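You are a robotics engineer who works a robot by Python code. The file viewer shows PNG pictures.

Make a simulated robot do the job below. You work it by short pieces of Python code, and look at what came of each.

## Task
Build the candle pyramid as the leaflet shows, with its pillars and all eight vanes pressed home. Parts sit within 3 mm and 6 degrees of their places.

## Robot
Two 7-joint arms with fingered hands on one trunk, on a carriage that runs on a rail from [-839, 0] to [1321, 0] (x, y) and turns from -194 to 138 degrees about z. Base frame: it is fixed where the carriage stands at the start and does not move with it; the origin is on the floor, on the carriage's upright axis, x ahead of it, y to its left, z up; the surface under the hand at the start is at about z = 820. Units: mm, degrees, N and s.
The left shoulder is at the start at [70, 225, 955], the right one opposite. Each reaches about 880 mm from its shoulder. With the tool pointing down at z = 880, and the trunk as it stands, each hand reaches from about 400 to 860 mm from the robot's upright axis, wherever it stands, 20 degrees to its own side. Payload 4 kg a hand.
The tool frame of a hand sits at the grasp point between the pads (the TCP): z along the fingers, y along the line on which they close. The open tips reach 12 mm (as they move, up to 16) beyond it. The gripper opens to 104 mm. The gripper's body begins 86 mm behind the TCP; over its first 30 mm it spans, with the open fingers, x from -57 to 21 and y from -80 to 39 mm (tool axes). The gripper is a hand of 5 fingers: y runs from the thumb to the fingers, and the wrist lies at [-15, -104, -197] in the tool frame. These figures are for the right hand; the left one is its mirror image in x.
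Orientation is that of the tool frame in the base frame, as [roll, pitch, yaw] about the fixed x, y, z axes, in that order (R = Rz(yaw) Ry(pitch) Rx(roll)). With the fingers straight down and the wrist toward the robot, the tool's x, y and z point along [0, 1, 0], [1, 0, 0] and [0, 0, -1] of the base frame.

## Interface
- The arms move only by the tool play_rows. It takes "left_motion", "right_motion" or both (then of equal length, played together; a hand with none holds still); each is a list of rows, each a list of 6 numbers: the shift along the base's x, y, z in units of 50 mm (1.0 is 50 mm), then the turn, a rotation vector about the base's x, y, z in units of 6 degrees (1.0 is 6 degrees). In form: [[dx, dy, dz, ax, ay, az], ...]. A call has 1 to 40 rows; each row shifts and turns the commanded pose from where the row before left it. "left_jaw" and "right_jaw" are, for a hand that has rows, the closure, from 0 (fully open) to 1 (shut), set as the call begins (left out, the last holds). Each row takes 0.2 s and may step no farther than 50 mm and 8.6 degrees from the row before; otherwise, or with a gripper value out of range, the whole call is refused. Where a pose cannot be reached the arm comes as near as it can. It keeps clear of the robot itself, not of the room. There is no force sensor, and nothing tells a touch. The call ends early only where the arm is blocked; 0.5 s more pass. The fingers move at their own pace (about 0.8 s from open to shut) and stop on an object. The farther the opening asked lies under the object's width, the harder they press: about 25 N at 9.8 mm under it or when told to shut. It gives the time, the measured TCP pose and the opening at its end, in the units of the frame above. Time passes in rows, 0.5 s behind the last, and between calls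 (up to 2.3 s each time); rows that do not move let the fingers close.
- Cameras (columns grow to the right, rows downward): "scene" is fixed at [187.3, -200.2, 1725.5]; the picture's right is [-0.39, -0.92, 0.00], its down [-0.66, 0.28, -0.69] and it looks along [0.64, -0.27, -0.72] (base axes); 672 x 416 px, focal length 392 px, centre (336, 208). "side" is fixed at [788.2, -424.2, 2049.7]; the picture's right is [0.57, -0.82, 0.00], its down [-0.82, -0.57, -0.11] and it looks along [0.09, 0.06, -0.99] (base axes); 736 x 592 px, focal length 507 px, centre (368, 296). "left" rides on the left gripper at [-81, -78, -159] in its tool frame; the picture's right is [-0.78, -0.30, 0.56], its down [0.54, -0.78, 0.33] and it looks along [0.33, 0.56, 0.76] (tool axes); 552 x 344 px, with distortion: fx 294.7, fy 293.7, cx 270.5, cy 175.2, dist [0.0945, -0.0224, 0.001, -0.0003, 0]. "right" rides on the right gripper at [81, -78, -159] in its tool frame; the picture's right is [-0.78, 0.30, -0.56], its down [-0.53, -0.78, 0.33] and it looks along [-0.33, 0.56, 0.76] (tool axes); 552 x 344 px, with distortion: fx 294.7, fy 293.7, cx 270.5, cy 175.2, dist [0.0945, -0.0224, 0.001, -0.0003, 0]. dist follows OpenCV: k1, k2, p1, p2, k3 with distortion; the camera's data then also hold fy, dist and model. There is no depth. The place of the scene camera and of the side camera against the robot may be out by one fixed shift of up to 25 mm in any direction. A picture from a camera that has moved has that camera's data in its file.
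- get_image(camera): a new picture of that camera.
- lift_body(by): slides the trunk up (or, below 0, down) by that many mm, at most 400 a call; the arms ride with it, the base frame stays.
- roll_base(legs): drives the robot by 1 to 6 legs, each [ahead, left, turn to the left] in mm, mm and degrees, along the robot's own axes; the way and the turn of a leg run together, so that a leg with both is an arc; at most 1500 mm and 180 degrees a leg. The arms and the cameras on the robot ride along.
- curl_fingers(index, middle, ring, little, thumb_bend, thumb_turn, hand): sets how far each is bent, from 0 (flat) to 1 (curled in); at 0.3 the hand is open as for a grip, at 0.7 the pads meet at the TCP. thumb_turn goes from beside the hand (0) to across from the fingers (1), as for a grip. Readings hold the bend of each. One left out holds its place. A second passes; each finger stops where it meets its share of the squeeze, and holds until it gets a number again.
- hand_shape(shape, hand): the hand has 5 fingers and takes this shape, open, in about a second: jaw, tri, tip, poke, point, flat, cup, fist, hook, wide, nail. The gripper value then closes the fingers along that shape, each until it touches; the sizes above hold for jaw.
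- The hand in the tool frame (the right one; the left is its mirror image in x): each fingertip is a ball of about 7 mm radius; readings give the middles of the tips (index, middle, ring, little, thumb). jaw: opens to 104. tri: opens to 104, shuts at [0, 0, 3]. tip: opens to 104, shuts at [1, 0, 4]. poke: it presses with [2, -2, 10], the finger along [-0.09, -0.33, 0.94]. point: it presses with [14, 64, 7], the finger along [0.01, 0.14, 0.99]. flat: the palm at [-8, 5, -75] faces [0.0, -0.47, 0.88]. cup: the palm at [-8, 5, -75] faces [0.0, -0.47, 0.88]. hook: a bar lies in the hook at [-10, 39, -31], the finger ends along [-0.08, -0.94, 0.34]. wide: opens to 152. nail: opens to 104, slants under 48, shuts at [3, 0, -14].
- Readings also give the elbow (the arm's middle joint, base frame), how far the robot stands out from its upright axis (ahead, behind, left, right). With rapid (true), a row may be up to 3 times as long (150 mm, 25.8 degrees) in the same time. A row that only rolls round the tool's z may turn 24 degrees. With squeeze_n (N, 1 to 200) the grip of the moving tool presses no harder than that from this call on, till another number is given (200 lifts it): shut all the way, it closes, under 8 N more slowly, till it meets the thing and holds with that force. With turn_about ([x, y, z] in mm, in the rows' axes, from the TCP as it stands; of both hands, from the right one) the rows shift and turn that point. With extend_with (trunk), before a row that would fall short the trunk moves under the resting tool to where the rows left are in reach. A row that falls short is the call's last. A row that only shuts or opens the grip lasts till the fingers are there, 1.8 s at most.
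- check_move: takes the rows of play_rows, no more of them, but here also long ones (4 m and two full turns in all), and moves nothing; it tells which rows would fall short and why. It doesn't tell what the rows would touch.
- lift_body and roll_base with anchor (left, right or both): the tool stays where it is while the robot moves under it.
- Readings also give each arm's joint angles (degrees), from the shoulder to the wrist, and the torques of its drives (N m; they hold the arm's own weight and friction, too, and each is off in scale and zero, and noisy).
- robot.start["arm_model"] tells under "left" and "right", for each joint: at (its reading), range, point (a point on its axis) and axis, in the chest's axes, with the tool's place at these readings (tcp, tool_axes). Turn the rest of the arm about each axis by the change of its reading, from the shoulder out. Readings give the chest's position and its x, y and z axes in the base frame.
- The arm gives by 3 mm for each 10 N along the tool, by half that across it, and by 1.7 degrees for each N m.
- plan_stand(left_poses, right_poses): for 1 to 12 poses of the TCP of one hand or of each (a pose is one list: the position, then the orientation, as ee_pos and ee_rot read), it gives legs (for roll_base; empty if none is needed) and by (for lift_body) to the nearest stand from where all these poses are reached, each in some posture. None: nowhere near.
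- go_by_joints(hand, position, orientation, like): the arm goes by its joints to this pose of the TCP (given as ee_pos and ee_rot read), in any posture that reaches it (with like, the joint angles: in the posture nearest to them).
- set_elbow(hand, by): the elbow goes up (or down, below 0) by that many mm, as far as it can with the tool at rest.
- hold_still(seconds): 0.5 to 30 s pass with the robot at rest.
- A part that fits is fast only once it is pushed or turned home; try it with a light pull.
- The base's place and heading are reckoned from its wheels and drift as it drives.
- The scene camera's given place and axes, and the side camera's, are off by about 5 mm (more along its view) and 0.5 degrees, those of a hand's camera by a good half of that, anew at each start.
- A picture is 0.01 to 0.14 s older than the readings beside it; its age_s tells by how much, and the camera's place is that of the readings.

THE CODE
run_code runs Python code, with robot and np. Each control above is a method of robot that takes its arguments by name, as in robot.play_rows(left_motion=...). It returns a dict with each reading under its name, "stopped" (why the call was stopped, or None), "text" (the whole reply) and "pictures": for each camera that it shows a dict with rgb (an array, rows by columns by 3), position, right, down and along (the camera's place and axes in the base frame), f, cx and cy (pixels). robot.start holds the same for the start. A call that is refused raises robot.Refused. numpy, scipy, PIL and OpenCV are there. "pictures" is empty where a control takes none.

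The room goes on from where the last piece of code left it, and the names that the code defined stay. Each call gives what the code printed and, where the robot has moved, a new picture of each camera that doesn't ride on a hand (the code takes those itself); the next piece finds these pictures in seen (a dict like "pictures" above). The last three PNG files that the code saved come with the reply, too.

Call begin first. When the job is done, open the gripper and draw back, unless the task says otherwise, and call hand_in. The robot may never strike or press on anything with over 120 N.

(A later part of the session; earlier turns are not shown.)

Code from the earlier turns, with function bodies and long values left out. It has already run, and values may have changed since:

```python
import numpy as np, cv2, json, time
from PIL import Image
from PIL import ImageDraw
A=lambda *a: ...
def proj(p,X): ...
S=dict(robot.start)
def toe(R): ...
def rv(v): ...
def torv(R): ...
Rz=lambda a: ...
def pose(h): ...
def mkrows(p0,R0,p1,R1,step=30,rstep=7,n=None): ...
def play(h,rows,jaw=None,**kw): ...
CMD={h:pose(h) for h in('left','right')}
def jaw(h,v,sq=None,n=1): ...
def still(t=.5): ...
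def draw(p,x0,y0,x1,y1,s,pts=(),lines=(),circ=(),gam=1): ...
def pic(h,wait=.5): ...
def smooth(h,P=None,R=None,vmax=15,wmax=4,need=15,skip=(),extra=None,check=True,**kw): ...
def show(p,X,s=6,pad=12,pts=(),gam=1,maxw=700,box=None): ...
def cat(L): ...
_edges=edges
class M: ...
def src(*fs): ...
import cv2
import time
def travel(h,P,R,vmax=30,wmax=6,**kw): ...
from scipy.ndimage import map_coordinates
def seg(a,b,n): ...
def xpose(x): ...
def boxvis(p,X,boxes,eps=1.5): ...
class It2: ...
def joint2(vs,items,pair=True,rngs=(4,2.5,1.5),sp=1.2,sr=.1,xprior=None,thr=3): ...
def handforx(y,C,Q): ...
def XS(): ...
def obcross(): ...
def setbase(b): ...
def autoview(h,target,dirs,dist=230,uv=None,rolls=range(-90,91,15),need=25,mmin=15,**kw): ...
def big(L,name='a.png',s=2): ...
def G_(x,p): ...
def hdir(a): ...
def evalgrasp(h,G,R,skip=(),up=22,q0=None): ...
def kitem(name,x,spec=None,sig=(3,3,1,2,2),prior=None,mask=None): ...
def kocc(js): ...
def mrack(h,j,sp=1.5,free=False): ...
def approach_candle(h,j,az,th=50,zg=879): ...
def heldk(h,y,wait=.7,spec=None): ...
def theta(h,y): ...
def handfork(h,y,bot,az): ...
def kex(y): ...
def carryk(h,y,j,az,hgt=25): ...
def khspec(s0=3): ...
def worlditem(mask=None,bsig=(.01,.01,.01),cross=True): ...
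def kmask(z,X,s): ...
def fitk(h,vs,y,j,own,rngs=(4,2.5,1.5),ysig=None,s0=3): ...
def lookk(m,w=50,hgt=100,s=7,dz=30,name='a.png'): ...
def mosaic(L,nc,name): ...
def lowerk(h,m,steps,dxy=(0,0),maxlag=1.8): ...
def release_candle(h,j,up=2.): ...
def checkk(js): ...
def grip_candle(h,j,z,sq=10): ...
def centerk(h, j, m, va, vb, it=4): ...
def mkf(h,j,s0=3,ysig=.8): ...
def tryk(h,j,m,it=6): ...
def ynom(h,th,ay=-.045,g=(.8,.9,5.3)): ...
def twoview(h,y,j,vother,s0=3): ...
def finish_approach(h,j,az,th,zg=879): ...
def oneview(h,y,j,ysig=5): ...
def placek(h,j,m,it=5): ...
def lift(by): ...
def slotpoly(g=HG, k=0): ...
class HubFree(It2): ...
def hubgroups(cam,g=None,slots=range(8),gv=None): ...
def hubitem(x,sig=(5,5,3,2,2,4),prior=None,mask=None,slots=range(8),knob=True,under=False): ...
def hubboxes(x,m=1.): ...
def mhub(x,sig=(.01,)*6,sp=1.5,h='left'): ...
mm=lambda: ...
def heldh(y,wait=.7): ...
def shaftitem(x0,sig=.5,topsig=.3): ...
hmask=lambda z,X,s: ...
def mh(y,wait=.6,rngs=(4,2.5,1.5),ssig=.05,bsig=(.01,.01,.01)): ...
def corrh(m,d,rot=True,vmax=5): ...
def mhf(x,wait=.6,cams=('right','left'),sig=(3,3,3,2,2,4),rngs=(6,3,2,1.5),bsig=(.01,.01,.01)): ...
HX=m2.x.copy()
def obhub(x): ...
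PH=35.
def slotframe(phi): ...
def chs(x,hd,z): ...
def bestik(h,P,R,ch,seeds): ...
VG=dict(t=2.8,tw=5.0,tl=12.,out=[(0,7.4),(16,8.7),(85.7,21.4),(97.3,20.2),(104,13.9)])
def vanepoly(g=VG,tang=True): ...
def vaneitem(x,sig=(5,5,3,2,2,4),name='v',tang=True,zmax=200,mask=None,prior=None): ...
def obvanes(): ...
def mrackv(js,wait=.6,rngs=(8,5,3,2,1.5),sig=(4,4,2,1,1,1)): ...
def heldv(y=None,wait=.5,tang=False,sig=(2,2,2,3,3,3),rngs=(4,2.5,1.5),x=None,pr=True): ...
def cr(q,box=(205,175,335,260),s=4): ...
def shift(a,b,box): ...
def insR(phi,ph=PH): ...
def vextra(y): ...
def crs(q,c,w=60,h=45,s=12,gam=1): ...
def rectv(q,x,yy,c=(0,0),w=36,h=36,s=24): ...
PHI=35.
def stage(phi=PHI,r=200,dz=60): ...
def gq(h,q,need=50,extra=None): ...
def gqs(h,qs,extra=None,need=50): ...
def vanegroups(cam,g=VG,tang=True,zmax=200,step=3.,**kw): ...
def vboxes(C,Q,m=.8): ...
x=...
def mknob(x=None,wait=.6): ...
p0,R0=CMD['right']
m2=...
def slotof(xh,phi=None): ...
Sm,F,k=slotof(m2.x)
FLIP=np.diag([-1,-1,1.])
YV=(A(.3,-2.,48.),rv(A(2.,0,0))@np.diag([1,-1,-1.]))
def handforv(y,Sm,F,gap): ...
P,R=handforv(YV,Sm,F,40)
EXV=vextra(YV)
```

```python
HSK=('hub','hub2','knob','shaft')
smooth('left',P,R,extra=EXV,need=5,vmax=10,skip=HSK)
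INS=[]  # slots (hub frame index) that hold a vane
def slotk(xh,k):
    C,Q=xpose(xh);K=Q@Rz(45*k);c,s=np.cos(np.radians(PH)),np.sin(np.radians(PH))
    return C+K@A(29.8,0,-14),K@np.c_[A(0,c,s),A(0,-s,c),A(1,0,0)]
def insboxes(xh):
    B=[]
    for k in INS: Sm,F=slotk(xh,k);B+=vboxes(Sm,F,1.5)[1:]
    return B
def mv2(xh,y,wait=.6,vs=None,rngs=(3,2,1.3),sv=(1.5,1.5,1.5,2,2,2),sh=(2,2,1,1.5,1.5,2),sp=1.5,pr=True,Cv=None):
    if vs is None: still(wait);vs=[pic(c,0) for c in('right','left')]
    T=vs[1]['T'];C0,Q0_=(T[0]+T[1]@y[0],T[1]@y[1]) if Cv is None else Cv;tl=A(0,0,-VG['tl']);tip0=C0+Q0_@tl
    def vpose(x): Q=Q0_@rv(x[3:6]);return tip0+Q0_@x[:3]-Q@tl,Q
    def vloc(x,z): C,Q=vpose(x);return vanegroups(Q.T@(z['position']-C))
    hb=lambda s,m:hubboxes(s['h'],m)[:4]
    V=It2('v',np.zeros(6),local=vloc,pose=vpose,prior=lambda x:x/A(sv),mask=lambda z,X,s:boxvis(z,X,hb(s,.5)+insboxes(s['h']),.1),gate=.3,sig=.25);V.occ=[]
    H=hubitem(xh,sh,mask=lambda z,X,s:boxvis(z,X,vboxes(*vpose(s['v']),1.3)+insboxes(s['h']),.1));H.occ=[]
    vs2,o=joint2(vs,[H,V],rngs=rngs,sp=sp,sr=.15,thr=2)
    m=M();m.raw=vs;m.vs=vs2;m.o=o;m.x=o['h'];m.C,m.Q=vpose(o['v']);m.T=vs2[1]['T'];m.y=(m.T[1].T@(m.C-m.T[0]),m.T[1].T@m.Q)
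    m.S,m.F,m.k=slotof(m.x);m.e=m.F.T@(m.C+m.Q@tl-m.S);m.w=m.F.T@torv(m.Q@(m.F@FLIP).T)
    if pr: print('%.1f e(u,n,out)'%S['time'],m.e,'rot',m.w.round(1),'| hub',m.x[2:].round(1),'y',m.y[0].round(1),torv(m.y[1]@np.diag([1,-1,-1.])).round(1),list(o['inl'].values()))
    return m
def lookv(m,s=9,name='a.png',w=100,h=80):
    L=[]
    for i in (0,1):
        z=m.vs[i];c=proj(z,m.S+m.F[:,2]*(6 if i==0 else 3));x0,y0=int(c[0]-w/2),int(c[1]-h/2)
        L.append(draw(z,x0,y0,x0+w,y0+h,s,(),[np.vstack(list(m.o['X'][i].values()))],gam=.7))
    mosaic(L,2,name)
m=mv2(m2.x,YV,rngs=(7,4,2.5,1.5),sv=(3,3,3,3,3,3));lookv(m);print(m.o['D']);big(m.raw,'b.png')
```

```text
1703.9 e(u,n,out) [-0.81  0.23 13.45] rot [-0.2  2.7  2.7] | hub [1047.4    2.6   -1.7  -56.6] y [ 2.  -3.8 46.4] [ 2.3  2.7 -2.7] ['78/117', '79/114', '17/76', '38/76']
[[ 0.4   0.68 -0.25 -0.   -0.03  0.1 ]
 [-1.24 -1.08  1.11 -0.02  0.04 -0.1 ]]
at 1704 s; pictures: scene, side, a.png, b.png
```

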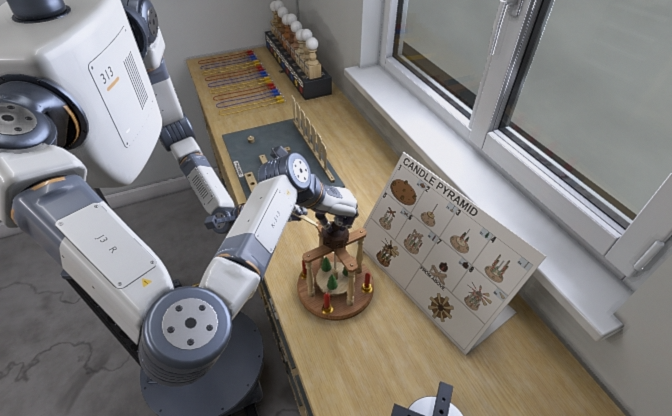

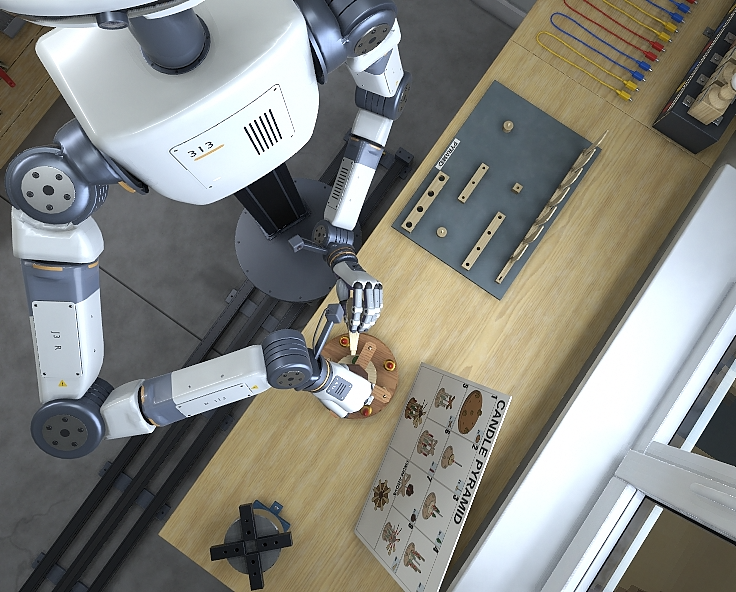

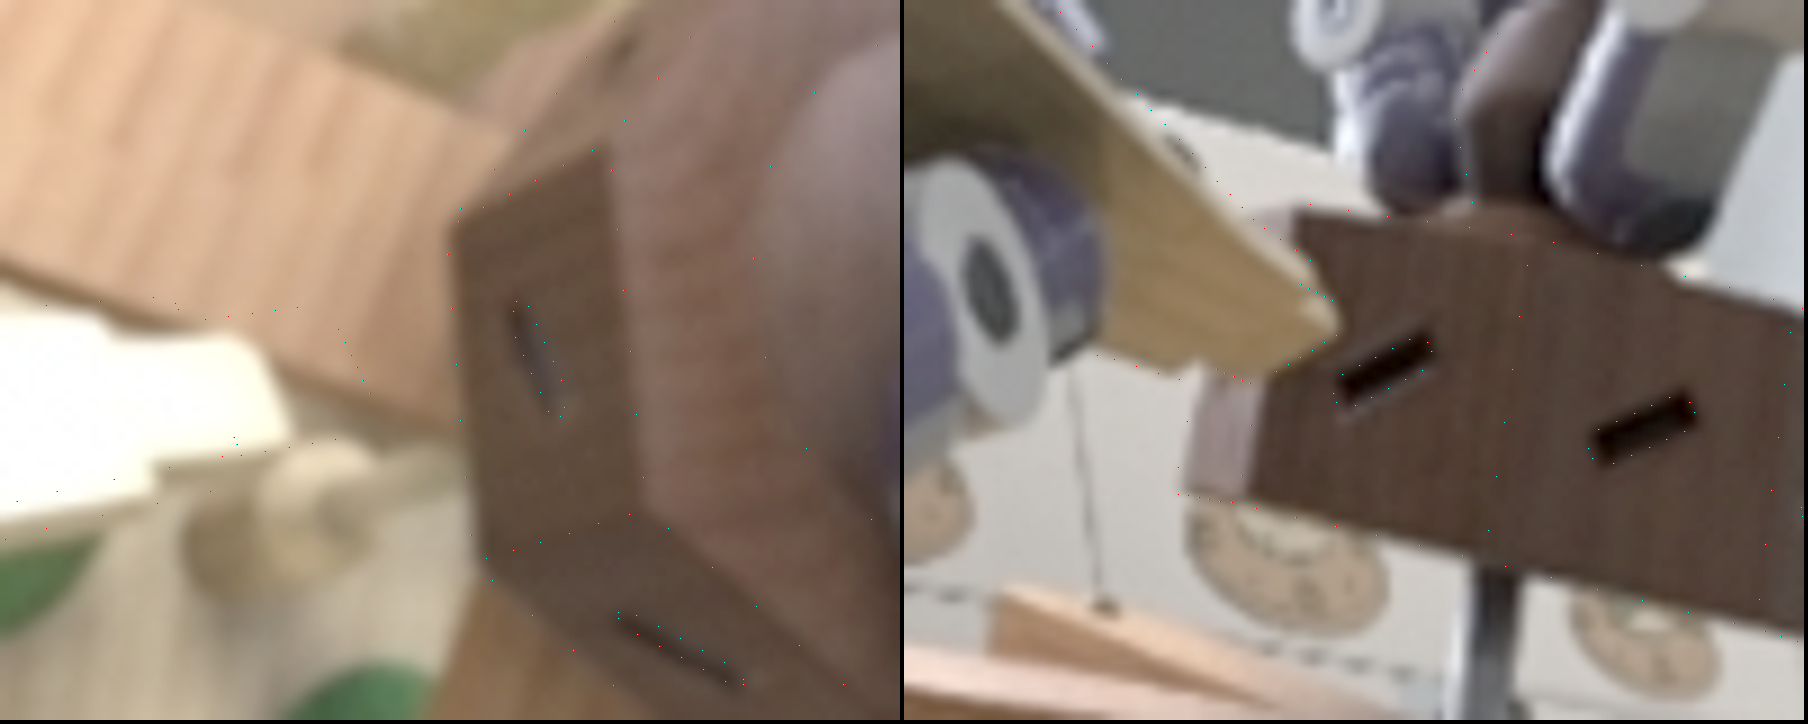

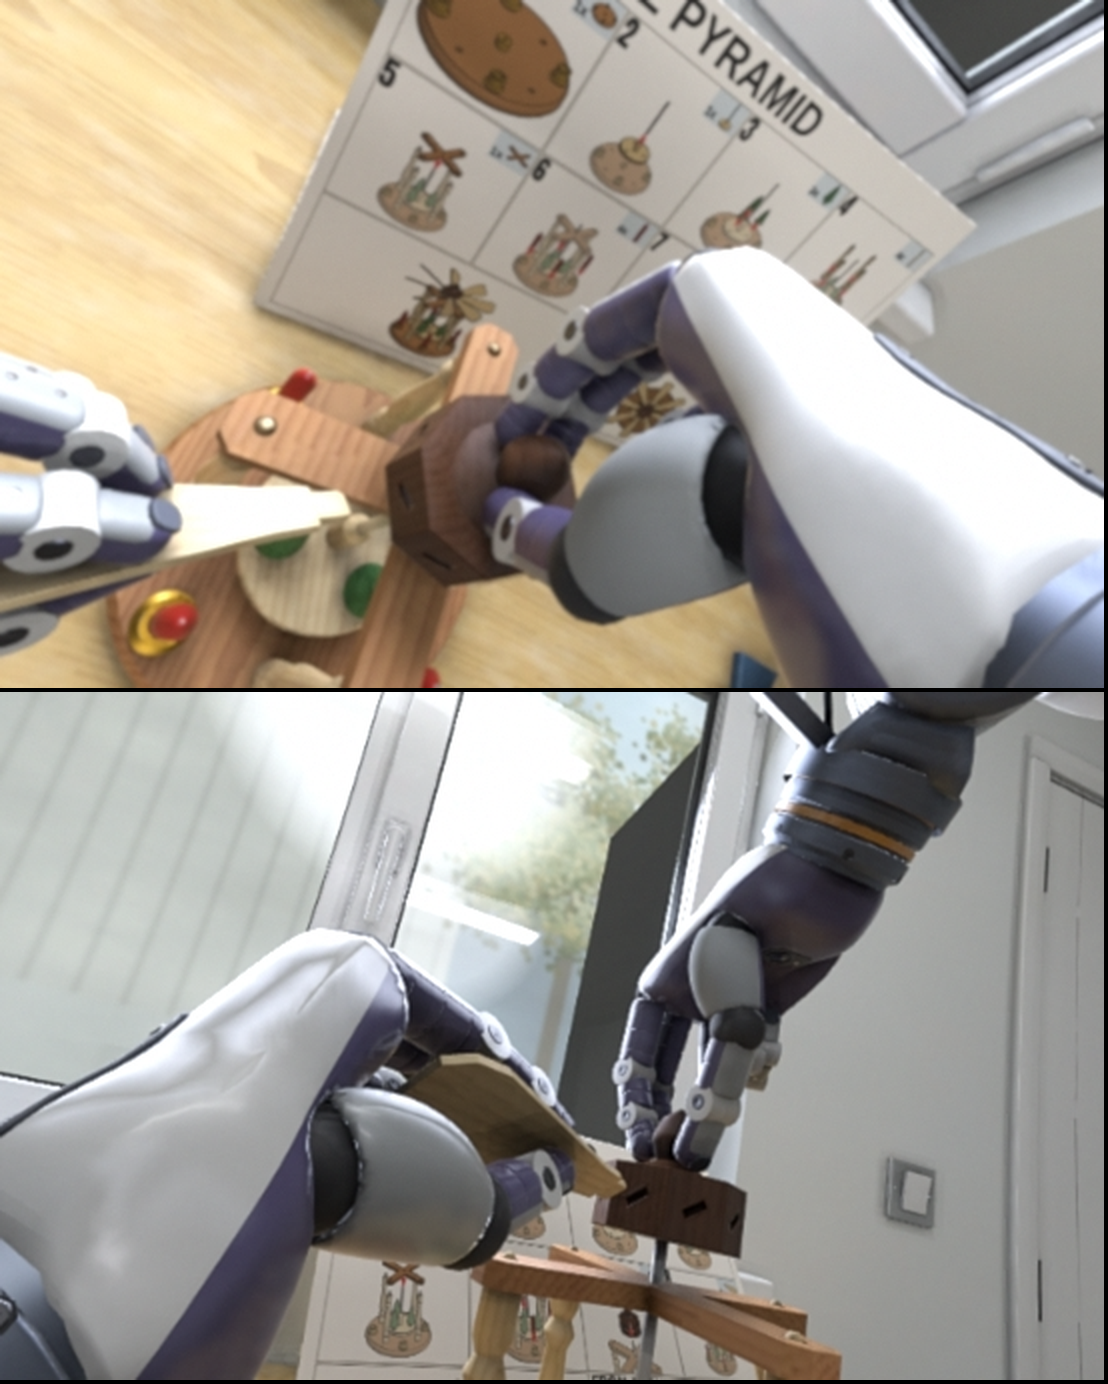

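```python
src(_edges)
def vanetop(cam,g=VG,zmax=40):
    # edges of the lit face that looks at the camera; tangents run so that the face is on the same side
    s=np.sign(cam[1]);t=s*g['tt']/2;b=s*g['t']/2;G=[];w=lambda z:np.interp(z,*zip(*g['out']))
    for sx in (-1,1):
        for a_,b_,n in(((g['tw'],t,-7.8),(g['tw'],t,-1.5),6),((6.0,b,0),(6.6,b,0),2),((w(1.3),b,1.3),(w(11.5),b,11.5),6),((w(14),b,14),(w(zmax),b,zmax),12)):
            a_,b_=A(a_)*A(sx,1,1),A(b_)*A(sx,1,1);G.append(seg(a_,b_,n) if sx>0 else seg(b_,a_,n))
    G.append(seg((-3.2,s*g['tip'][1],-g['tl']),(3.2,s*g['tip'][1],-g['tl']),6))
    return G
def vcoarse(z,zl,C,Q,xh=None,rng=12):
    f=cv2.GaussianBlur(np.asarray(z['rgb']).astype(np.float32).min(2),(0,0),.6);X,T=cat(vanetop(Q.T@(z['position']-C),zmax=32));Nn=np.c_[T[:,2],0*T[:,0],-T[:,0]]
    v=C-zl['position'];v/=np.linalg.norm(v);w=np.cross(v,C-z['position']);w/=np.linalg.norm(w);out=[]
    for d in np.arange(-rng,rng+.1,.5):
        for e in np.arange(-2.5,2.6,.5):
            c=C+v*d+w*e;Y=X@Q.T+c;uv=proj(z,Y);n=proj(z,Y+Nn@Q.T*.5)-uv;n/=np.linalg.norm(n,axis=1)[:,None];a,b=uv-n*1.2,uv+n*1.2
            sc=np.clip(map_coordinates(f,[a[:,1],a[:,0]],order=1)-map_coordinates(f,[b[:,1],b[:,0]],order=1),-20,60)
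            out.append((sc.mean(),d,e))
    out.sort(reverse=True);return C+v*out[0][1],out[0]
def mv2(xh,y,wait=.6,vs=None,rngs=(3,2,1.3),sv=(1.5,1.5,1.5,2,2,2),sh=(2,2,1,1.5,1.5,2),sp=1.5,pr=True,Cv=None):
    if vs is None: still(wait);vs=[pic(c,0) for c in('right','left')]
    T=vs[1]['T'];C0,Q0_=(T[0]+T[1]@y[0],T[1]@y[1]) if Cv is None else Cv;tl=A(0,0,-VG['tl']);tip0=C0+Q0_@tl
    def vpose(x): Q=Q0_@rv(x[3:6]);return tip0+Q0_@x[:3]-Q@tl,Q
    def vloc(x,z): C,Q=vpose(x);return (vanegroups if z['cam']=='left' else vanetop)(Q.T@(z['position']-C))
    hb=lambda s,m:hubboxes(s['h'],m)[:4]
    V=It2('v',np.zeros(6),local=vloc,pose=vpose,prior=lambda x:x/A(sv),mask=lambda z,X,s:boxvis(z,X,hb(s,.5)+insboxes(s['h']),.1),gate=.3,sig=.25);V.occ=[]
    H=hubitem(xh,sh,mask=lambda z,X,s:boxvis(z,X,vboxes(*vpose(s['v']),1.3)+insboxes(s['h']),.1));H.occ=[]
    vs2,o=joint2(vs,[H,V],rngs=rngs,sp=sp,sr=.15,thr=2)
    m=M();m.raw=vs;m.vs=vs2;m.o=o;m.x=o['h'];m.C,m.Q=vpose(o['v']);m.T=vs2[1]['T'];m.y=(m.T[1].T@(m.C-m.T[0]),m.T[1].T@m.Q)
    m.S,m.F,m.k=slotof(m.x);m.e=m.F.T@(m.C+m.Q@tl-m.S);m.w=m.F.T@torv(m.Q@(m.F@FLIP).T)
    if pr: print('%.1f e(u,n,out)'%S['time'],m.e,'rot',m.w.round(1),'| hub',m.x[2:].round(1),'y',m.y[0].round(1),torv(m.y[1]@np.diag([1,-1,-1.])).round(1),list(o['inl'].values()))
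    return m
def lookv(m,s=9,name='a.png',w=100,h=80,gam=.8):
    L=[]
    for i in (0,1):
        z=m.vs[i];c=proj(z,m.S+m.F[:,2]*(14 if i==0 else 8));x0,y0=int(c[0]-w/2),int(c[1]-h/2)
        im=Image.fromarray(draw(z,x0,y0,x0+w,y0+h,s,gam=gam));d=ImageDraw.Draw(im)
        for key,X in m.o['X'][i].items():
            for u,v in (proj(z,X)+.5-A(x0,y0))*s: d.ellipse([u-1.2,v-1.2,u+1.2,v+1.2],fill=(0,255,255) if key=='h' else (255,0,0))
        L.append(np.asarray(im))
    mosaic(L,2,name)
C,o_=vcoarse(m.vs[0],m.vs[1],m.C,m.Q);print(o_)
m=mv2(m.x,None,vs=m.vs,Cv=(C,m.Q),sp=.7);lookv(m);print(m.o['D'])
```

```text
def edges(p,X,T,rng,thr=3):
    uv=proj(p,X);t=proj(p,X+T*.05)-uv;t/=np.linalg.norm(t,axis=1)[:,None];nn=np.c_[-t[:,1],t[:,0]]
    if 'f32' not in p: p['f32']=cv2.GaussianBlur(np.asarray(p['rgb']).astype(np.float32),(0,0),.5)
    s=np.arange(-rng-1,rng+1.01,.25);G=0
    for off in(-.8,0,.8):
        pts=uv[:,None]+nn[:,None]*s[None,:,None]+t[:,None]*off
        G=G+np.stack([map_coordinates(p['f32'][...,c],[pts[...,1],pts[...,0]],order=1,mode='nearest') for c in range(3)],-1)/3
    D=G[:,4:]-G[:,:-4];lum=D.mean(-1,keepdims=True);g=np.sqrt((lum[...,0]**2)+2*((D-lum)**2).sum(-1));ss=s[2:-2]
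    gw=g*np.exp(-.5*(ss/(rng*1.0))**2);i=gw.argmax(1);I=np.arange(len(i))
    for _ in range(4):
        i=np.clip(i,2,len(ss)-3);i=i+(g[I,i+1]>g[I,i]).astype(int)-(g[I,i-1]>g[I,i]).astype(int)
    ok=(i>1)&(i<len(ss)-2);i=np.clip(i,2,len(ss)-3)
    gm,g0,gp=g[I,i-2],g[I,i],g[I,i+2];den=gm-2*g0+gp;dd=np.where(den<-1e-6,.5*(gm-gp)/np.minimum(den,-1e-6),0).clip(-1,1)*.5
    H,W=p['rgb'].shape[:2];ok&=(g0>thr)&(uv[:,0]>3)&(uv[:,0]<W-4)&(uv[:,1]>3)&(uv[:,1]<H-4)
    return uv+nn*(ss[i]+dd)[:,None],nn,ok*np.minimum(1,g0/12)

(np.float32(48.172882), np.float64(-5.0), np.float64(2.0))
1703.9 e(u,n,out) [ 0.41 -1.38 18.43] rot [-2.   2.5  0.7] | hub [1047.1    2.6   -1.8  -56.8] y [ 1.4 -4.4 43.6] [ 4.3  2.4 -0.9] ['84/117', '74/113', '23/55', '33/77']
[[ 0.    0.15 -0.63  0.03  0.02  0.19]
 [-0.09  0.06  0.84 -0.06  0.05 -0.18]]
at 1704 s; pictures: a.png
```

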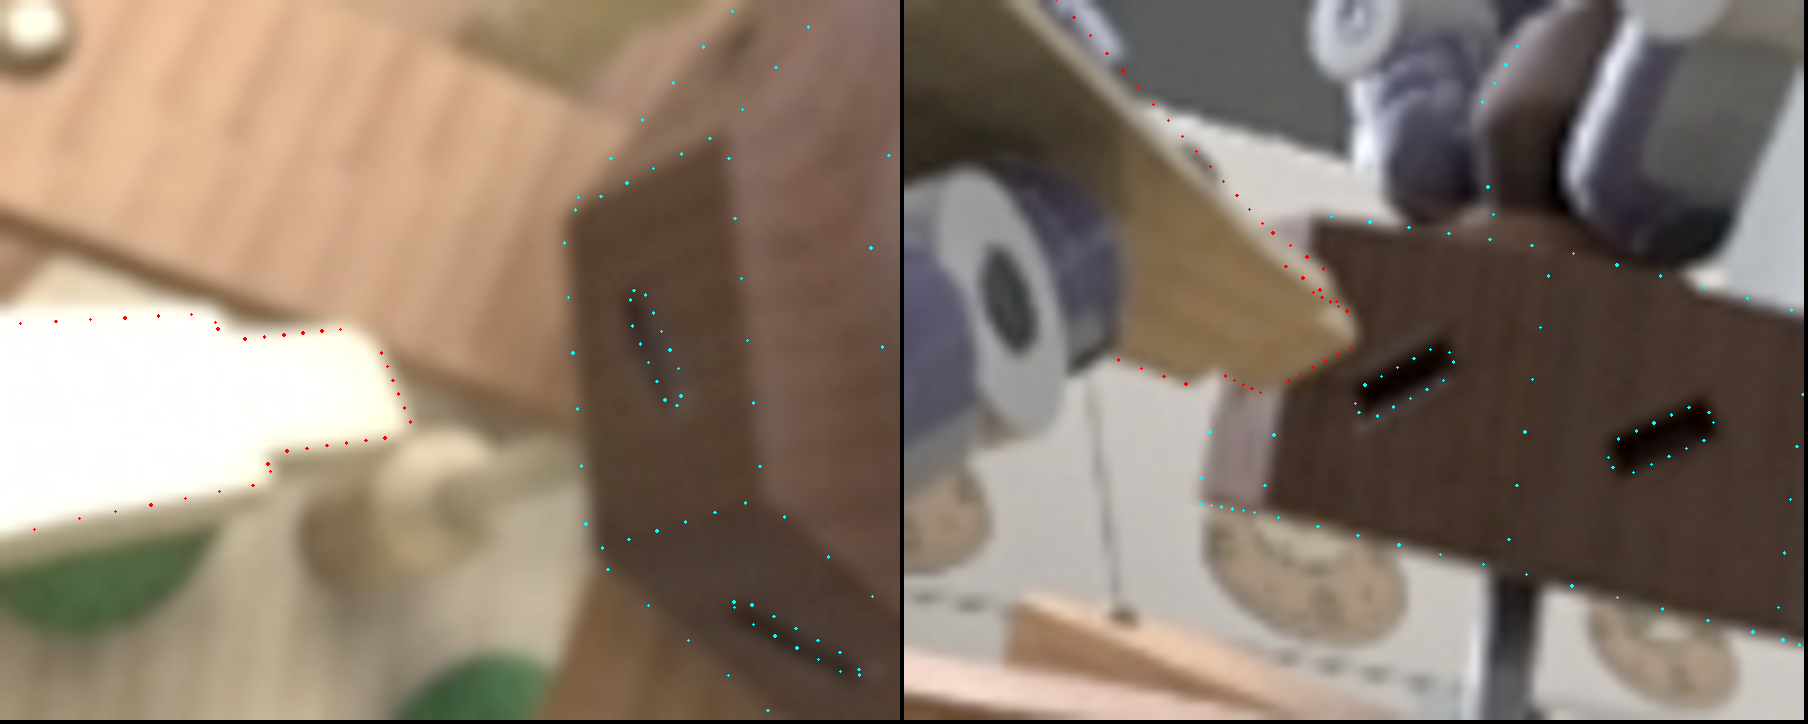

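```python
def dots(z,o,i,box,s,gam=.8):
    x0,y0,x1,y1=box;im=Image.fromarray(draw(z,x0,y0,x1,y1,s,gam=gam));d=ImageDraw.Draw(im)
    for key,X in o['X'][i].items():
        for u,v in (proj(z,X)+.5-A(x0,y0))*s: d.ellipse([u-1.2,v-1.2,u+1.2,v+1.2],fill=(0,255,255) if key=='h' else (255,0,0))
    return np.asarray(im)
def lookw(m): mosaic([dots(m.vs[0],m.o,0,(70,220,230,300),11),dots(m.vs[1],m.o,1,(200,170,360,270),11)],1,'a.png')
for i in range(3): m=mv2(m.x,None,vs=m.raw,Cv=(m.C,m.Q),sp=1.5,sv=(2,2,2,5,5,5),rngs=(4,2.5,1.5,1.2));print(m.o['D'])
lookw(m)
```

```text
1703.9 e(u,n,out) [ 0.39 -1.41 18.37] rot [-3.4  2.1 -2. ] | hub [1047.1    2.7   -1.8  -56.8] y [ 1.5 -4.2 44.1] [5.5 2.  1.8] ['84/117', '74/113', '48/54', '37/83']
[[-0.08 -0.02 -0.79  0.02  0.01  0.32]
 [ 0.2   0.15  0.9  -0.03  0.   -0.32]]
1703.9 e(u,n,out) [ 0.37 -1.47 18.36] rot [-4.1  2.1 -1.8] | hub [1047.1    2.6   -1.7  -56.8] y [ 1.1 -4.5 42.3] [6.2 1.9 1.7] ['82/117', '78/113', '49/54', '37/82']
[[ 0.3   0.42 -0.72  0.04  0.02  0.17]
 [-0.69 -0.84  0.83 -0.04 -0.01 -0.16]]
1703.9 e(u,n,out) [ 0.4  -1.43 18.35] rot [-4.1  2.1 -1.8] | hub [1047.2    2.5   -1.7  -56.7] y [ 1.  -4.6 42.2] [6.2 1.9 1.7] ['80/117', '80/113', '50/54', '37/82']
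[[ 0.39  0.54 -1.03  0.03  0.    0.19]
 [-0.57 -0.77  0.85 -0.04  0.01 -0.18]]
at 1704 s; pictures: a.png
```

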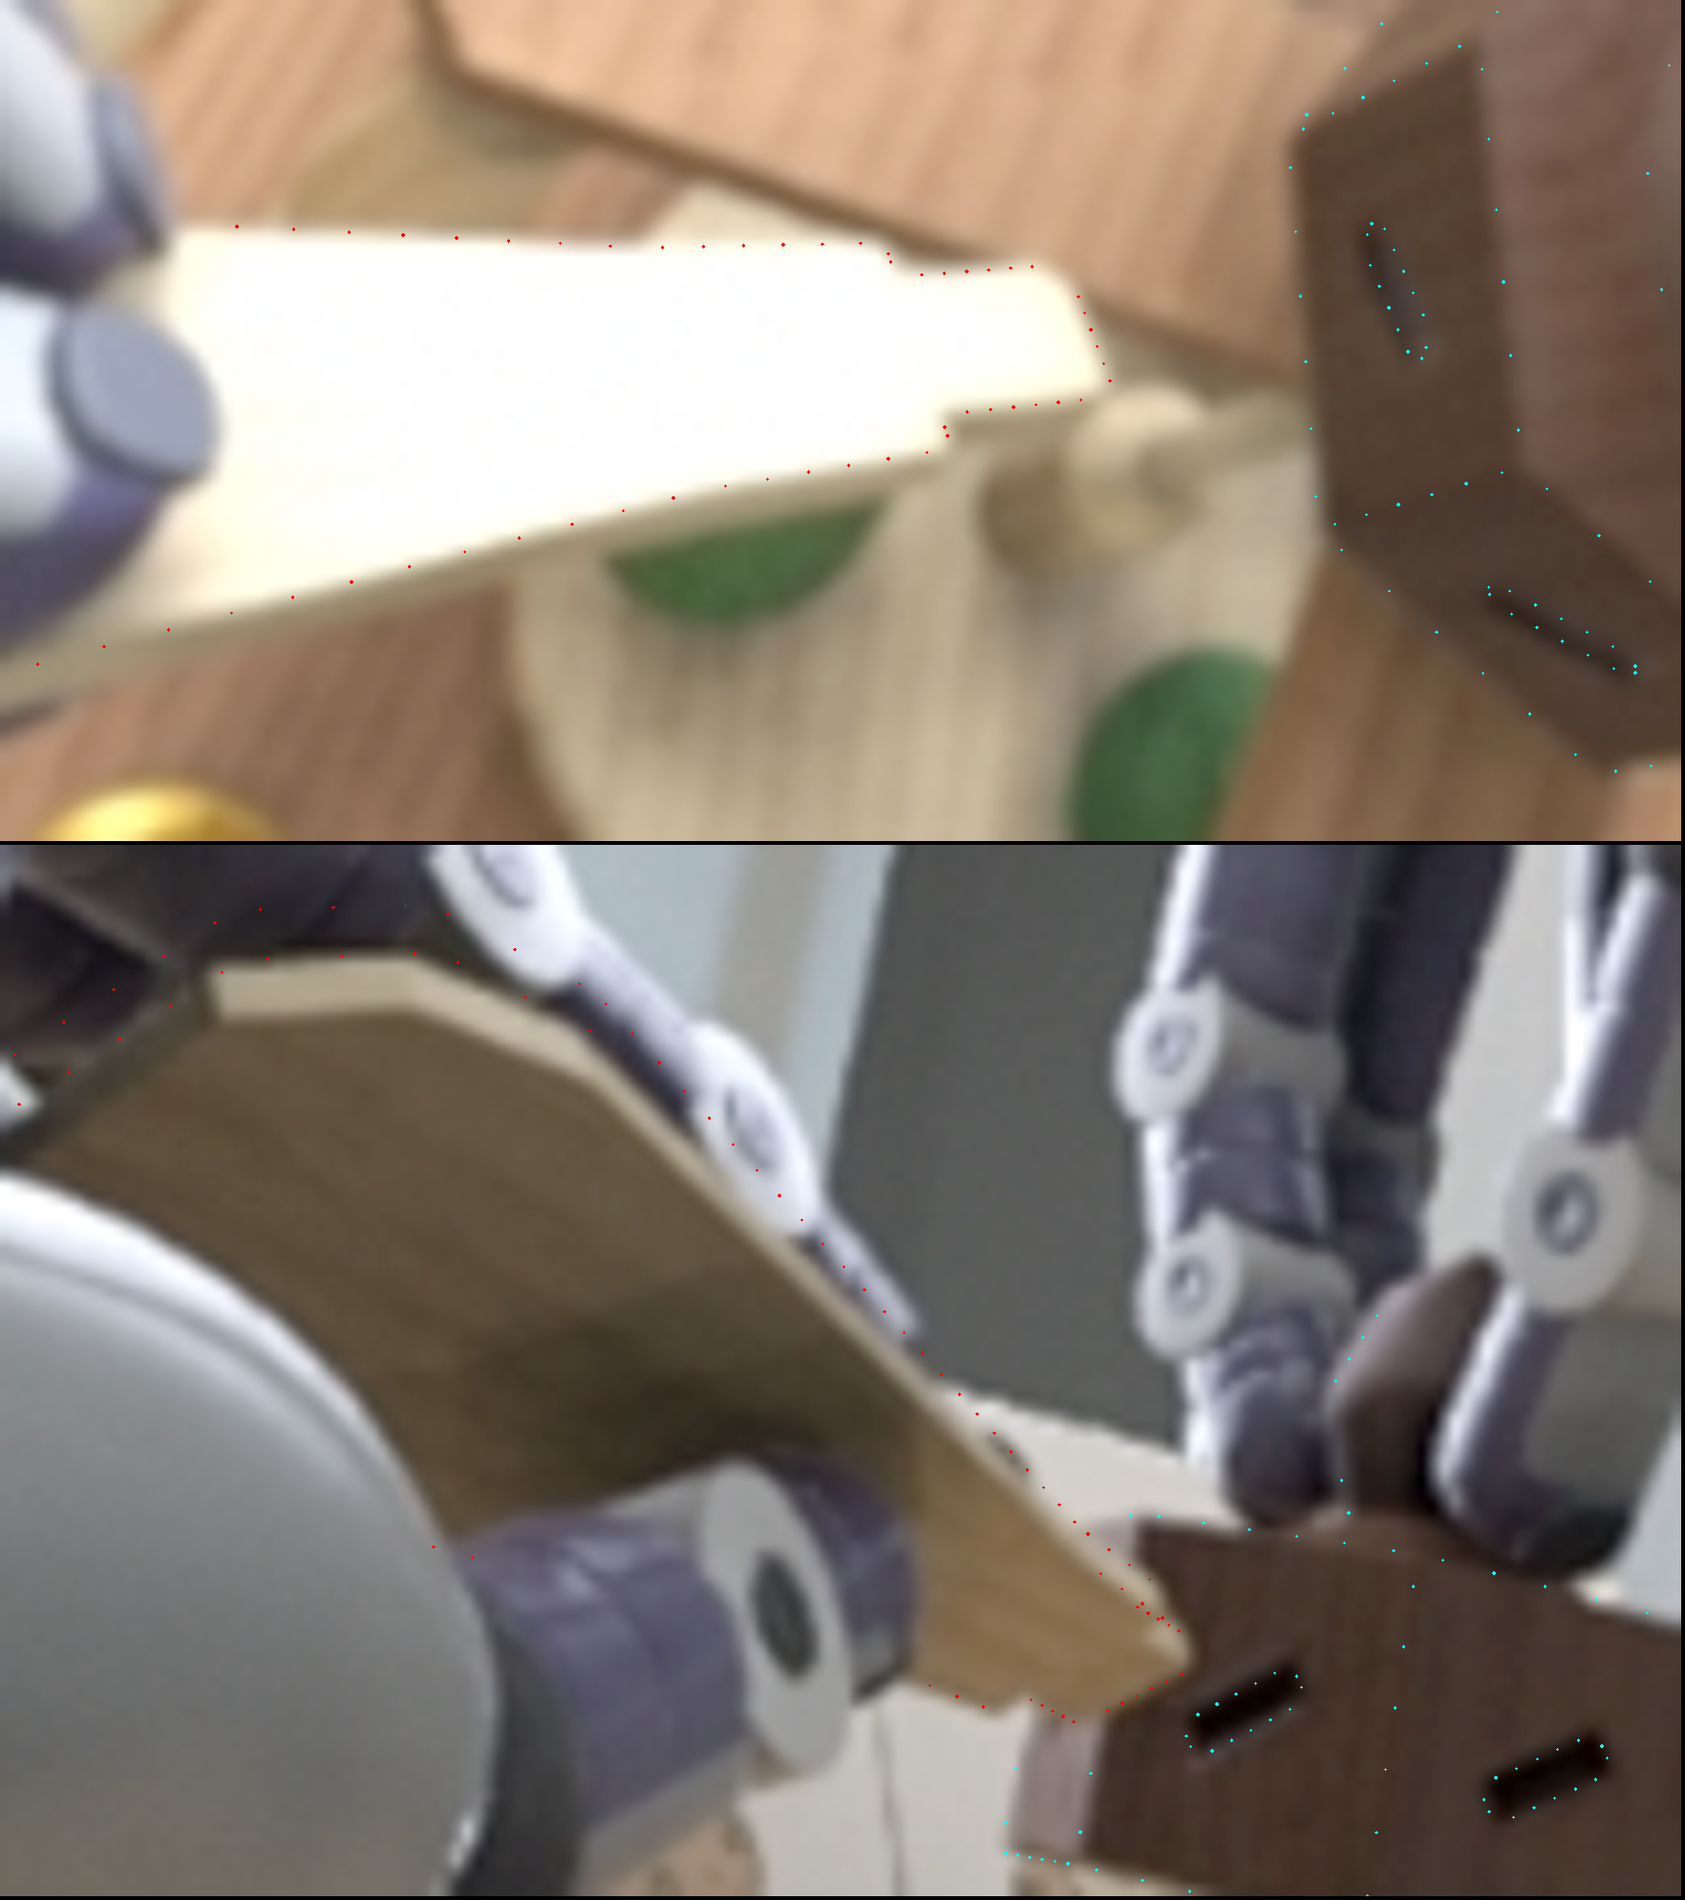

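```python
def _edges(p,X,T,rng,thr=3):
    uv=proj(p,X);t=proj(p,X+T*.05)-uv;t/=np.linalg.norm(t,axis=1)[:,None];nn=np.c_[-t[:,1],t[:,0]]
    if 'f32' not in p: p['f32']=cv2.GaussianBlur(np.asarray(p['rgb']).astype(np.float32),(0,0),.5)
    s=np.arange(-rng-1,rng+1.01,.25);G=0
    for off in(-.8,0,.8):
        pts=uv[:,None]+nn[:,None]*s[None,:,None]+t[:,None]*off
        G=G+np.stack([map_coordinates(p['f32'][...,c],[pts[...,1],pts[...,0]],order=1,mode='nearest') for c in range(3)],-1)/3
    D=G[:,4:]-G[:,:-4];lum=D.mean(-1,keepdims=True);g=np.sqrt((lum[...,0]**2)+2*((D-lum)**2).sum(-1));ss=s[2:-2]
    po=np.linalg.norm(T,axis=1)>1.5;g[po]=np.maximum(lum[po,:,0],0)
    gw=g*np.exp(-.5*(ss/(rng*1.0))**2);i=gw.argmax(1);I=np.arange(len(i))
    for _ in range(4):
        i=np.clip(i,2,len(ss)-3);i=i+(g[I,i+1]>g[I,i]).astype(int)-(g[I,i-1]>g[I,i]).astype(int)
    ok=(i>1)&(i<len(ss)-2);i=np.clip(i,2,len(ss)-3)
    gm,g0,gp=g[I,i-2],g[I,i],g[I,i+2];den=gm-2*g0+gp;dd=np.where(den<-1e-6,.5*(gm-gp)/np.minimum(den,-1e-6),0).clip(-1,1)*.5
    H,W=p['rgb'].shape[:2];ok&=(g0>thr)&(uv[:,0]>3)&(uv[:,0]<W-4)&(uv[:,1]>3)&(uv[:,1]<H-4)
    return uv+nn*(ss[i]+dd)[:,None],nn,ok*np.minimum(1,g0/12)
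def pol(g,N,cam,bright_out):
    X,T=g;s=np.sign(np.cross(X[0]-cam,T[0])@A(N))*(1 if bright_out else -1);return X,T*2*s
def vanetop(cam,g=VG,zmax=36):
    s=np.sign(cam[1]);t=s*g['tt']/2;b=s*g['t']/2;G=[];w=lambda z:np.interp(z,*zip(*g['out']))
    for sx in (-1,1):
        for a_,b_,n,N in(((g['tw'],t,-7.8),(g['tw'],t,-1.5),6,(sx,0,0)),((6.0,b,0),(6.6,b,0),2,(0,0,-1)),((w(1.3),b,1.3),(w(11.5),b,11.5),6,(sx,0,0)),((w(14),b,14),(w(zmax),b,zmax),12,(sx,0,0))):
            G.append(pol(seg(A(a_)*A(sx,1,1),A(b_)*A(sx,1,1),n),N,cam,False))
    G.append(pol(seg((-3.2,s*g['tip'][1],-g['tl']),(3.2,s*g['tip'][1],-g['tl']),6),(0,0,-1),cam,False))
    return G
def vaneown(cam,g=VG):
    s=np.sign(cam[1]);sx=np.sign(cam[0]);t=s*g['tt']/2;b=s*g['t']/2;w=lambda z:np.interp(z,*zip(*g['out']));G=[]
    for z0,z1,n in((1.5,11,3),(16,84,18),(87.5,96,5),(98,103.2,6)):
        G.append(pol(seg((sx*w(z0),b,z0),(sx*w(z1),b,z1),n),(sx,0,.3),cam,True))
    G.append(pol(seg((sx*w(98),-b,98),(sx*w(103.2),-b,103.2),6),(sx,0,.3),cam,False))
    G.append(seg((-sx*w(1.5),b,1.5),(-sx*w(11),b,11),5))
    G.append(seg((-sx*g['tw'],t,-2),(-sx*g['tw'],t,-7.8),4));G.append(seg((sx*g['tw'],-t,-1.5),(sx*g['tw'],-t,-7.8),3))
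    v=cam-A(0,0,-g['tl']);y,z=(s*g['tip'][1],-g['tl']) if abs(v[1])*g['tc']-v[2]*(abs(t)-g['tip'][1])>0 else (t,-g['tl']+g['tc'])
    G.append(seg((-3.5,y,z),(3.5,y,z),7))
    return G
def polscore(z,X,T,f,d=1.):
    uv=proj(z,X);t=proj(z,X+T*.2)-uv;t/=np.linalg.norm(t,axis=1)[:,None];n=np.c_[-t[:,1],t[:,0]];a,b=uv+n*d,uv-n*d
    g=map_coordinates(f,[a[:,1],a[:,0]],order=1)-map_coordinates(f,[b[:,1],b[:,0]],order=1)
    return np.where(np.linalg.norm(T,axis=1)>1.5,np.clip(g,-15,40),np.minimum(np.abs(g),40)).mean()
def grey(z): return cv2.GaussianBlur(np.asarray(z['rgb']).astype(np.float32).mean(2),(0,0),.5)
def owncoarse(z,C,Q,ra=6,rs=0):
    # tilt about the tang tip (and shift across the line of sight) that fits the left picture best
    f=grey(z);tl=A(0,0,-VG['tl']);tip=C+Q@tl;X,T=cat(vaneown(Q.T@(z['position']-C)));X=X-tl;v=tip-z['position'];v/=np.linalg.norm(v);e1=np.cross(v,Q[:,0]);e1/=np.linalg.norm(e1);e2=np.cross(v,e1)
    sh=[(a,b) for a in np.arange(-rs,rs+.01,.75) for b in np.arange(-rs,rs+.01,.75)];out=[]
    for a in np.arange(-ra,ra+.01,.6):
        for b in np.arange(-ra,ra+.01,.6):
            q=Q@rv(A(a,b,0));Y=X@q.T;TT=T@q.T
            for c,d in sh: out.append((polscore(z,Y+tip+e1*c+e2*d,TT,f),a,b,c,d))
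    out.sort(reverse=True);_,a,b,c,d=out[0];q=Q@rv(A(a,b,0));return tip+e1*c+e2*d-q@tl,q,A(out[0])
def vcoarse(z,zl,C,Q,rng=10):
    f=grey(z);X,T=cat(vanetop(Q.T@(z['position']-C),zmax=30))
    v=C-zl['position'];v/=np.linalg.norm(v);w=np.cross(v,C-z['position']);w/=np.linalg.norm(w);out=[]
    for d in np.arange(-rng,rng+.1,.5):
        for e in np.arange(-3,3.1,.5): out.append((polscore(z,X@Q.T+C+v*d+w*e,T@Q.T,f,1.2),d,e))
    out.sort(reverse=True);return C+v*out[0][1]+w*out[0][2]*.5,A(out[0])
def mv2(xh,y,wait=.6,vs=None,rngs=(3,2,1.3),sv=(1.5,1.5,1.5,3,3,3),sh=(2,2,1,1.5,1.5,2),sp=1.5,pr=True,Cv=None):
    if vs is None: still(wait);vs=[pic(c,0) for c in('right','left')]
    T=vs[1]['T'];C0,Q0_=(T[0]+T[1]@y[0],T[1]@y[1]) if Cv is None else Cv;tl=A(0,0,-VG['tl']);tip0=C0+Q0_@tl
    def vpose(x): Q=Q0_@rv(x[3:6]);return tip0+Q0_@x[:3]-Q@tl,Q
    def vloc(x,z): C,Q=vpose(x);return (vaneown if z['cam']=='left' else vanetop)(Q.T@(z['position']-C))
    hb=lambda s,m:hubboxes(s['h'],m)[:4]
    V=It2('v',np.zeros(6),local=vloc,pose=vpose,prior=lambda x:x/A(sv),mask=lambda z,X,s:boxvis(z,X,hb(s,.5)+insboxes(s['h']),.1),gate=.3,sig=.25);V.occ=[]
    H=hubitem(xh,sh,mask=lambda z,X,s:boxvis(z,X,vboxes(*vpose(s['v']),1.3)+insboxes(s['h']),.1));H.occ=[]
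    vs2,o=joint2(vs,[H,V],rngs=rngs,sp=sp,sr=.15,thr=2)
    m=M();m.raw=vs;m.vs=vs2;m.o=o;m.x=o['h'];m.C,m.Q=vpose(o['v']);m.T=vs2[1]['T'];m.y=(m.T[1].T@(m.C-m.T[0]),m.T[1].T@m.Q)
    m.S,m.F,m.k=slotof(m.x);m.e=m.F.T@(m.C+m.Q@tl-m.S);m.w=m.F.T@torv(m.Q@(m.F@FLIP).T)
    if pr: print('%.1f e(u,n,out)'%S['time'],m.e,'rot',m.w.round(1),'| hub',m.x[2:].round(1),'y',m.y[0].round(1),torv(m.y[1]@np.diag([1,-1,-1.])).round(1),list(o['inl'].values()))
    return m
t0=time.time();C,Q,o_=owncoarse(m.vs[1],m.C,m.Q);print(o_,time.time()-t0)
m=mv2(m.x,None,vs=m.raw,Cv=(C,Q),rngs=(4,2.5,1.5));print(m.o['D'])
m=mv2(m.x,None,vs=m.raw,Cv=(m.C,m.Q));print(m.o['D'],time.time()-t0)
lookw(m)
```

```text
[36.95 -1.2   0.6   0.    0.  ] 0.28031253814697266
1703.9 e(u,n,out) [ 0.46 -1.33 18.24] rot [-3.   1.3 -2.1] | hub [1047.2    2.5   -1.7  -56.7] y [ 1.2 -4.6 42.9] [5.  1.1 1.9] ['80/116', '75/113', '51/56', '48/57']
[[ 0.33  0.45 -1.07  0.04  0.04  0.21]
 [-0.19 -0.34  0.9  -0.05 -0.02 -0.21]]
1703.9 e(u,n,out) [ 0.49 -1.32 18.26] rot [-3.   1.3 -2. ] | hub [1047.2    2.5   -1.6  -56.8] y [ 1.3 -4.6 42.9] [5.  1.1 1.9] ['80/116', '73/113', '51/56', '49/57']
[[ 0.29  0.41 -1.08  0.04  0.03  0.21]
 [-0.22 -0.35  0.95 -0.05 -0.02 -0.2 ]] 4.517986536026001
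at 1704 s; pictures: a.png
```

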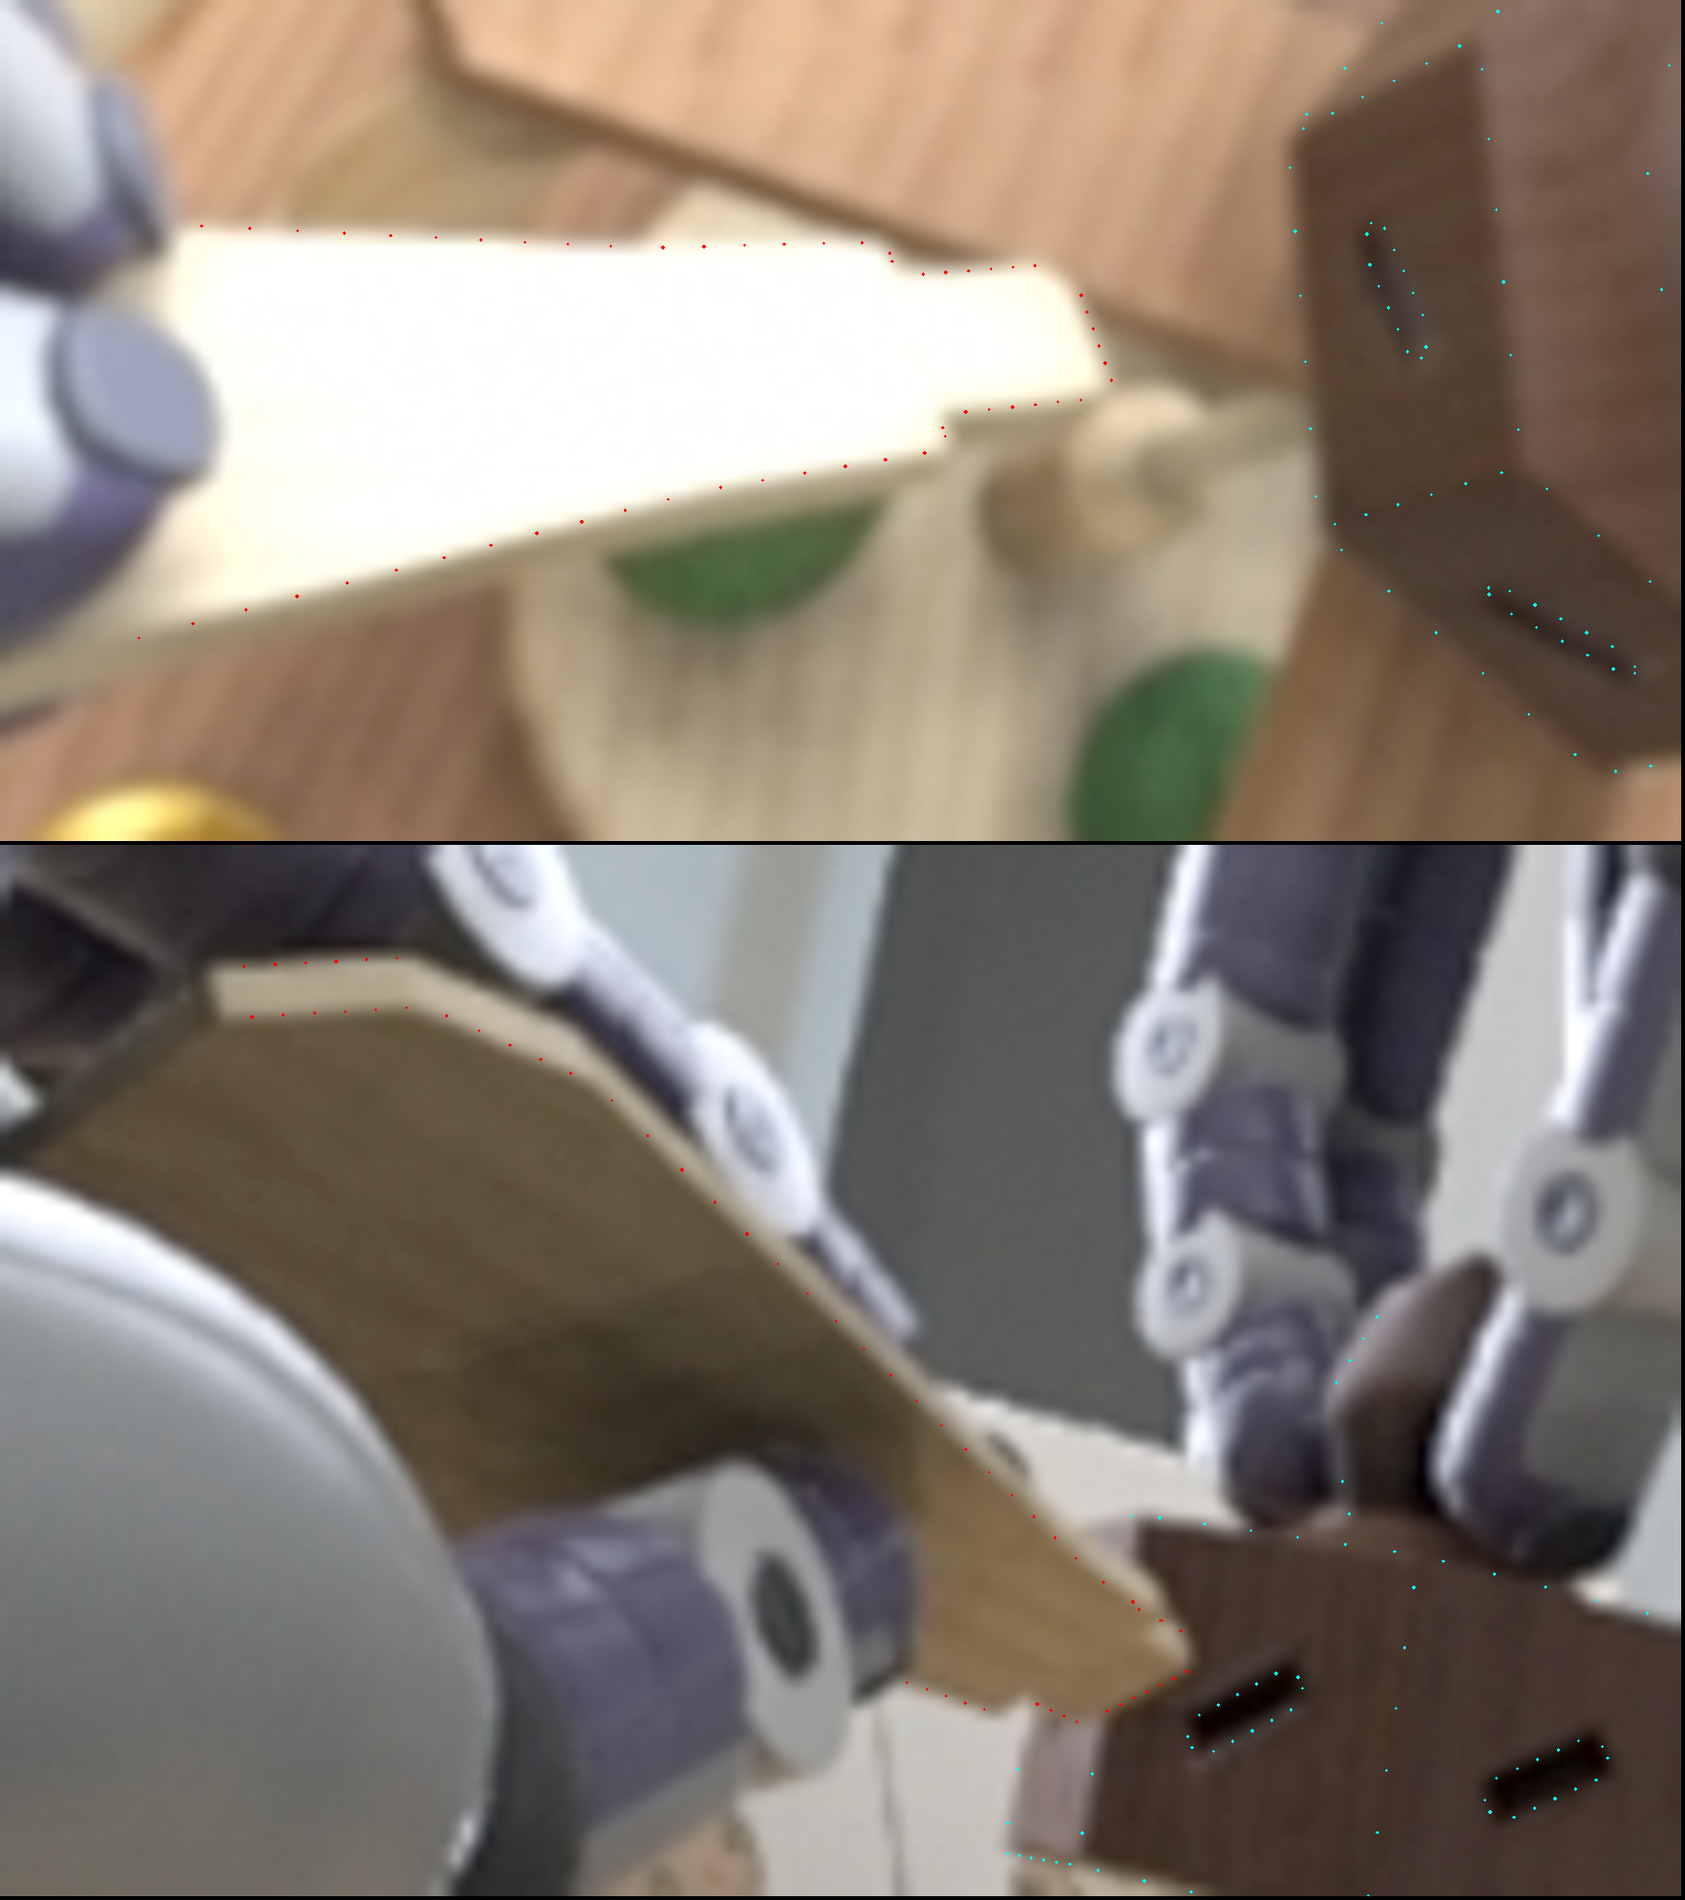

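```python
BIAS=A(0,0.)
def corrv(m,gap,rot=1.,lat=1.,n=None,vmax=4):
    tl=A(0,0,-VG['tl']);tip=m.C+m.Q@tl;W=rv(-m.F@m.w*rot);e=m.e.copy();e[:2]=(e[:2]-BIAS)*lat;e[2]-=gap
    d=tip-m.F@e+W@(m.T[0]-tip)-m.T[0];p0,R0=CMD['left']
    if n is None and np.linalg.norm(d)>4: smooth('left',p0+d,W@R0,vmax=vmax,wmax=2,check=False)
    else: play('left',mkrows(p0,R0,p0+d,W@R0,n=n or 2))
corrv(m,7)
m=mv2(m.x,m.y,rngs=(4,2.5,1.5))
for i in range(3): m=mv2(m.x,m.y,wait=.8)
lookv(m)
```

```text
1706.0 e(u,n,out) [-0.62 -0.48  6.68] rot [0.3 0.3 1. ] | hub [1047.1    2.4   -1.8  -57.1] y [ 1.7 -4.3 43.7] [5.1 0.9 1. ] ['79/114', '88/131', '54/57', '51/57']
1706.8 e(u,n,out) [-0.67 -0.33  5.91] rot [0.2 0.  1.5] | hub [1047.     2.4   -1.7  -56.9] y [ 1.4 -4.4 43.5] [5.1 0.8 0.5] ['75/114', '84/131', '45/57', '50/57']
1707.6 e(u,n,out) [-0.75 -0.48  7.03] rot [0.3 0.3 0.8] | hub [1047.     2.6   -1.7  -57.1] y [ 1.7 -4.3 43.8] [5.1 0.9 0.9] ['70/115', '90/132', '54/57', '50/57']
1708.4 e(u,n,out) [-0.73 -0.53  7.13] rot [0.4 0.3 0.7] | hub [1047.1    2.7   -1.7  -57.2] y [ 1.7 -4.3 43.7] [5.1 0.9 1. ] ['74/115', '88/130', '54/57', '51/57']
at 1708 s; pictures: scene, side, a.png
```

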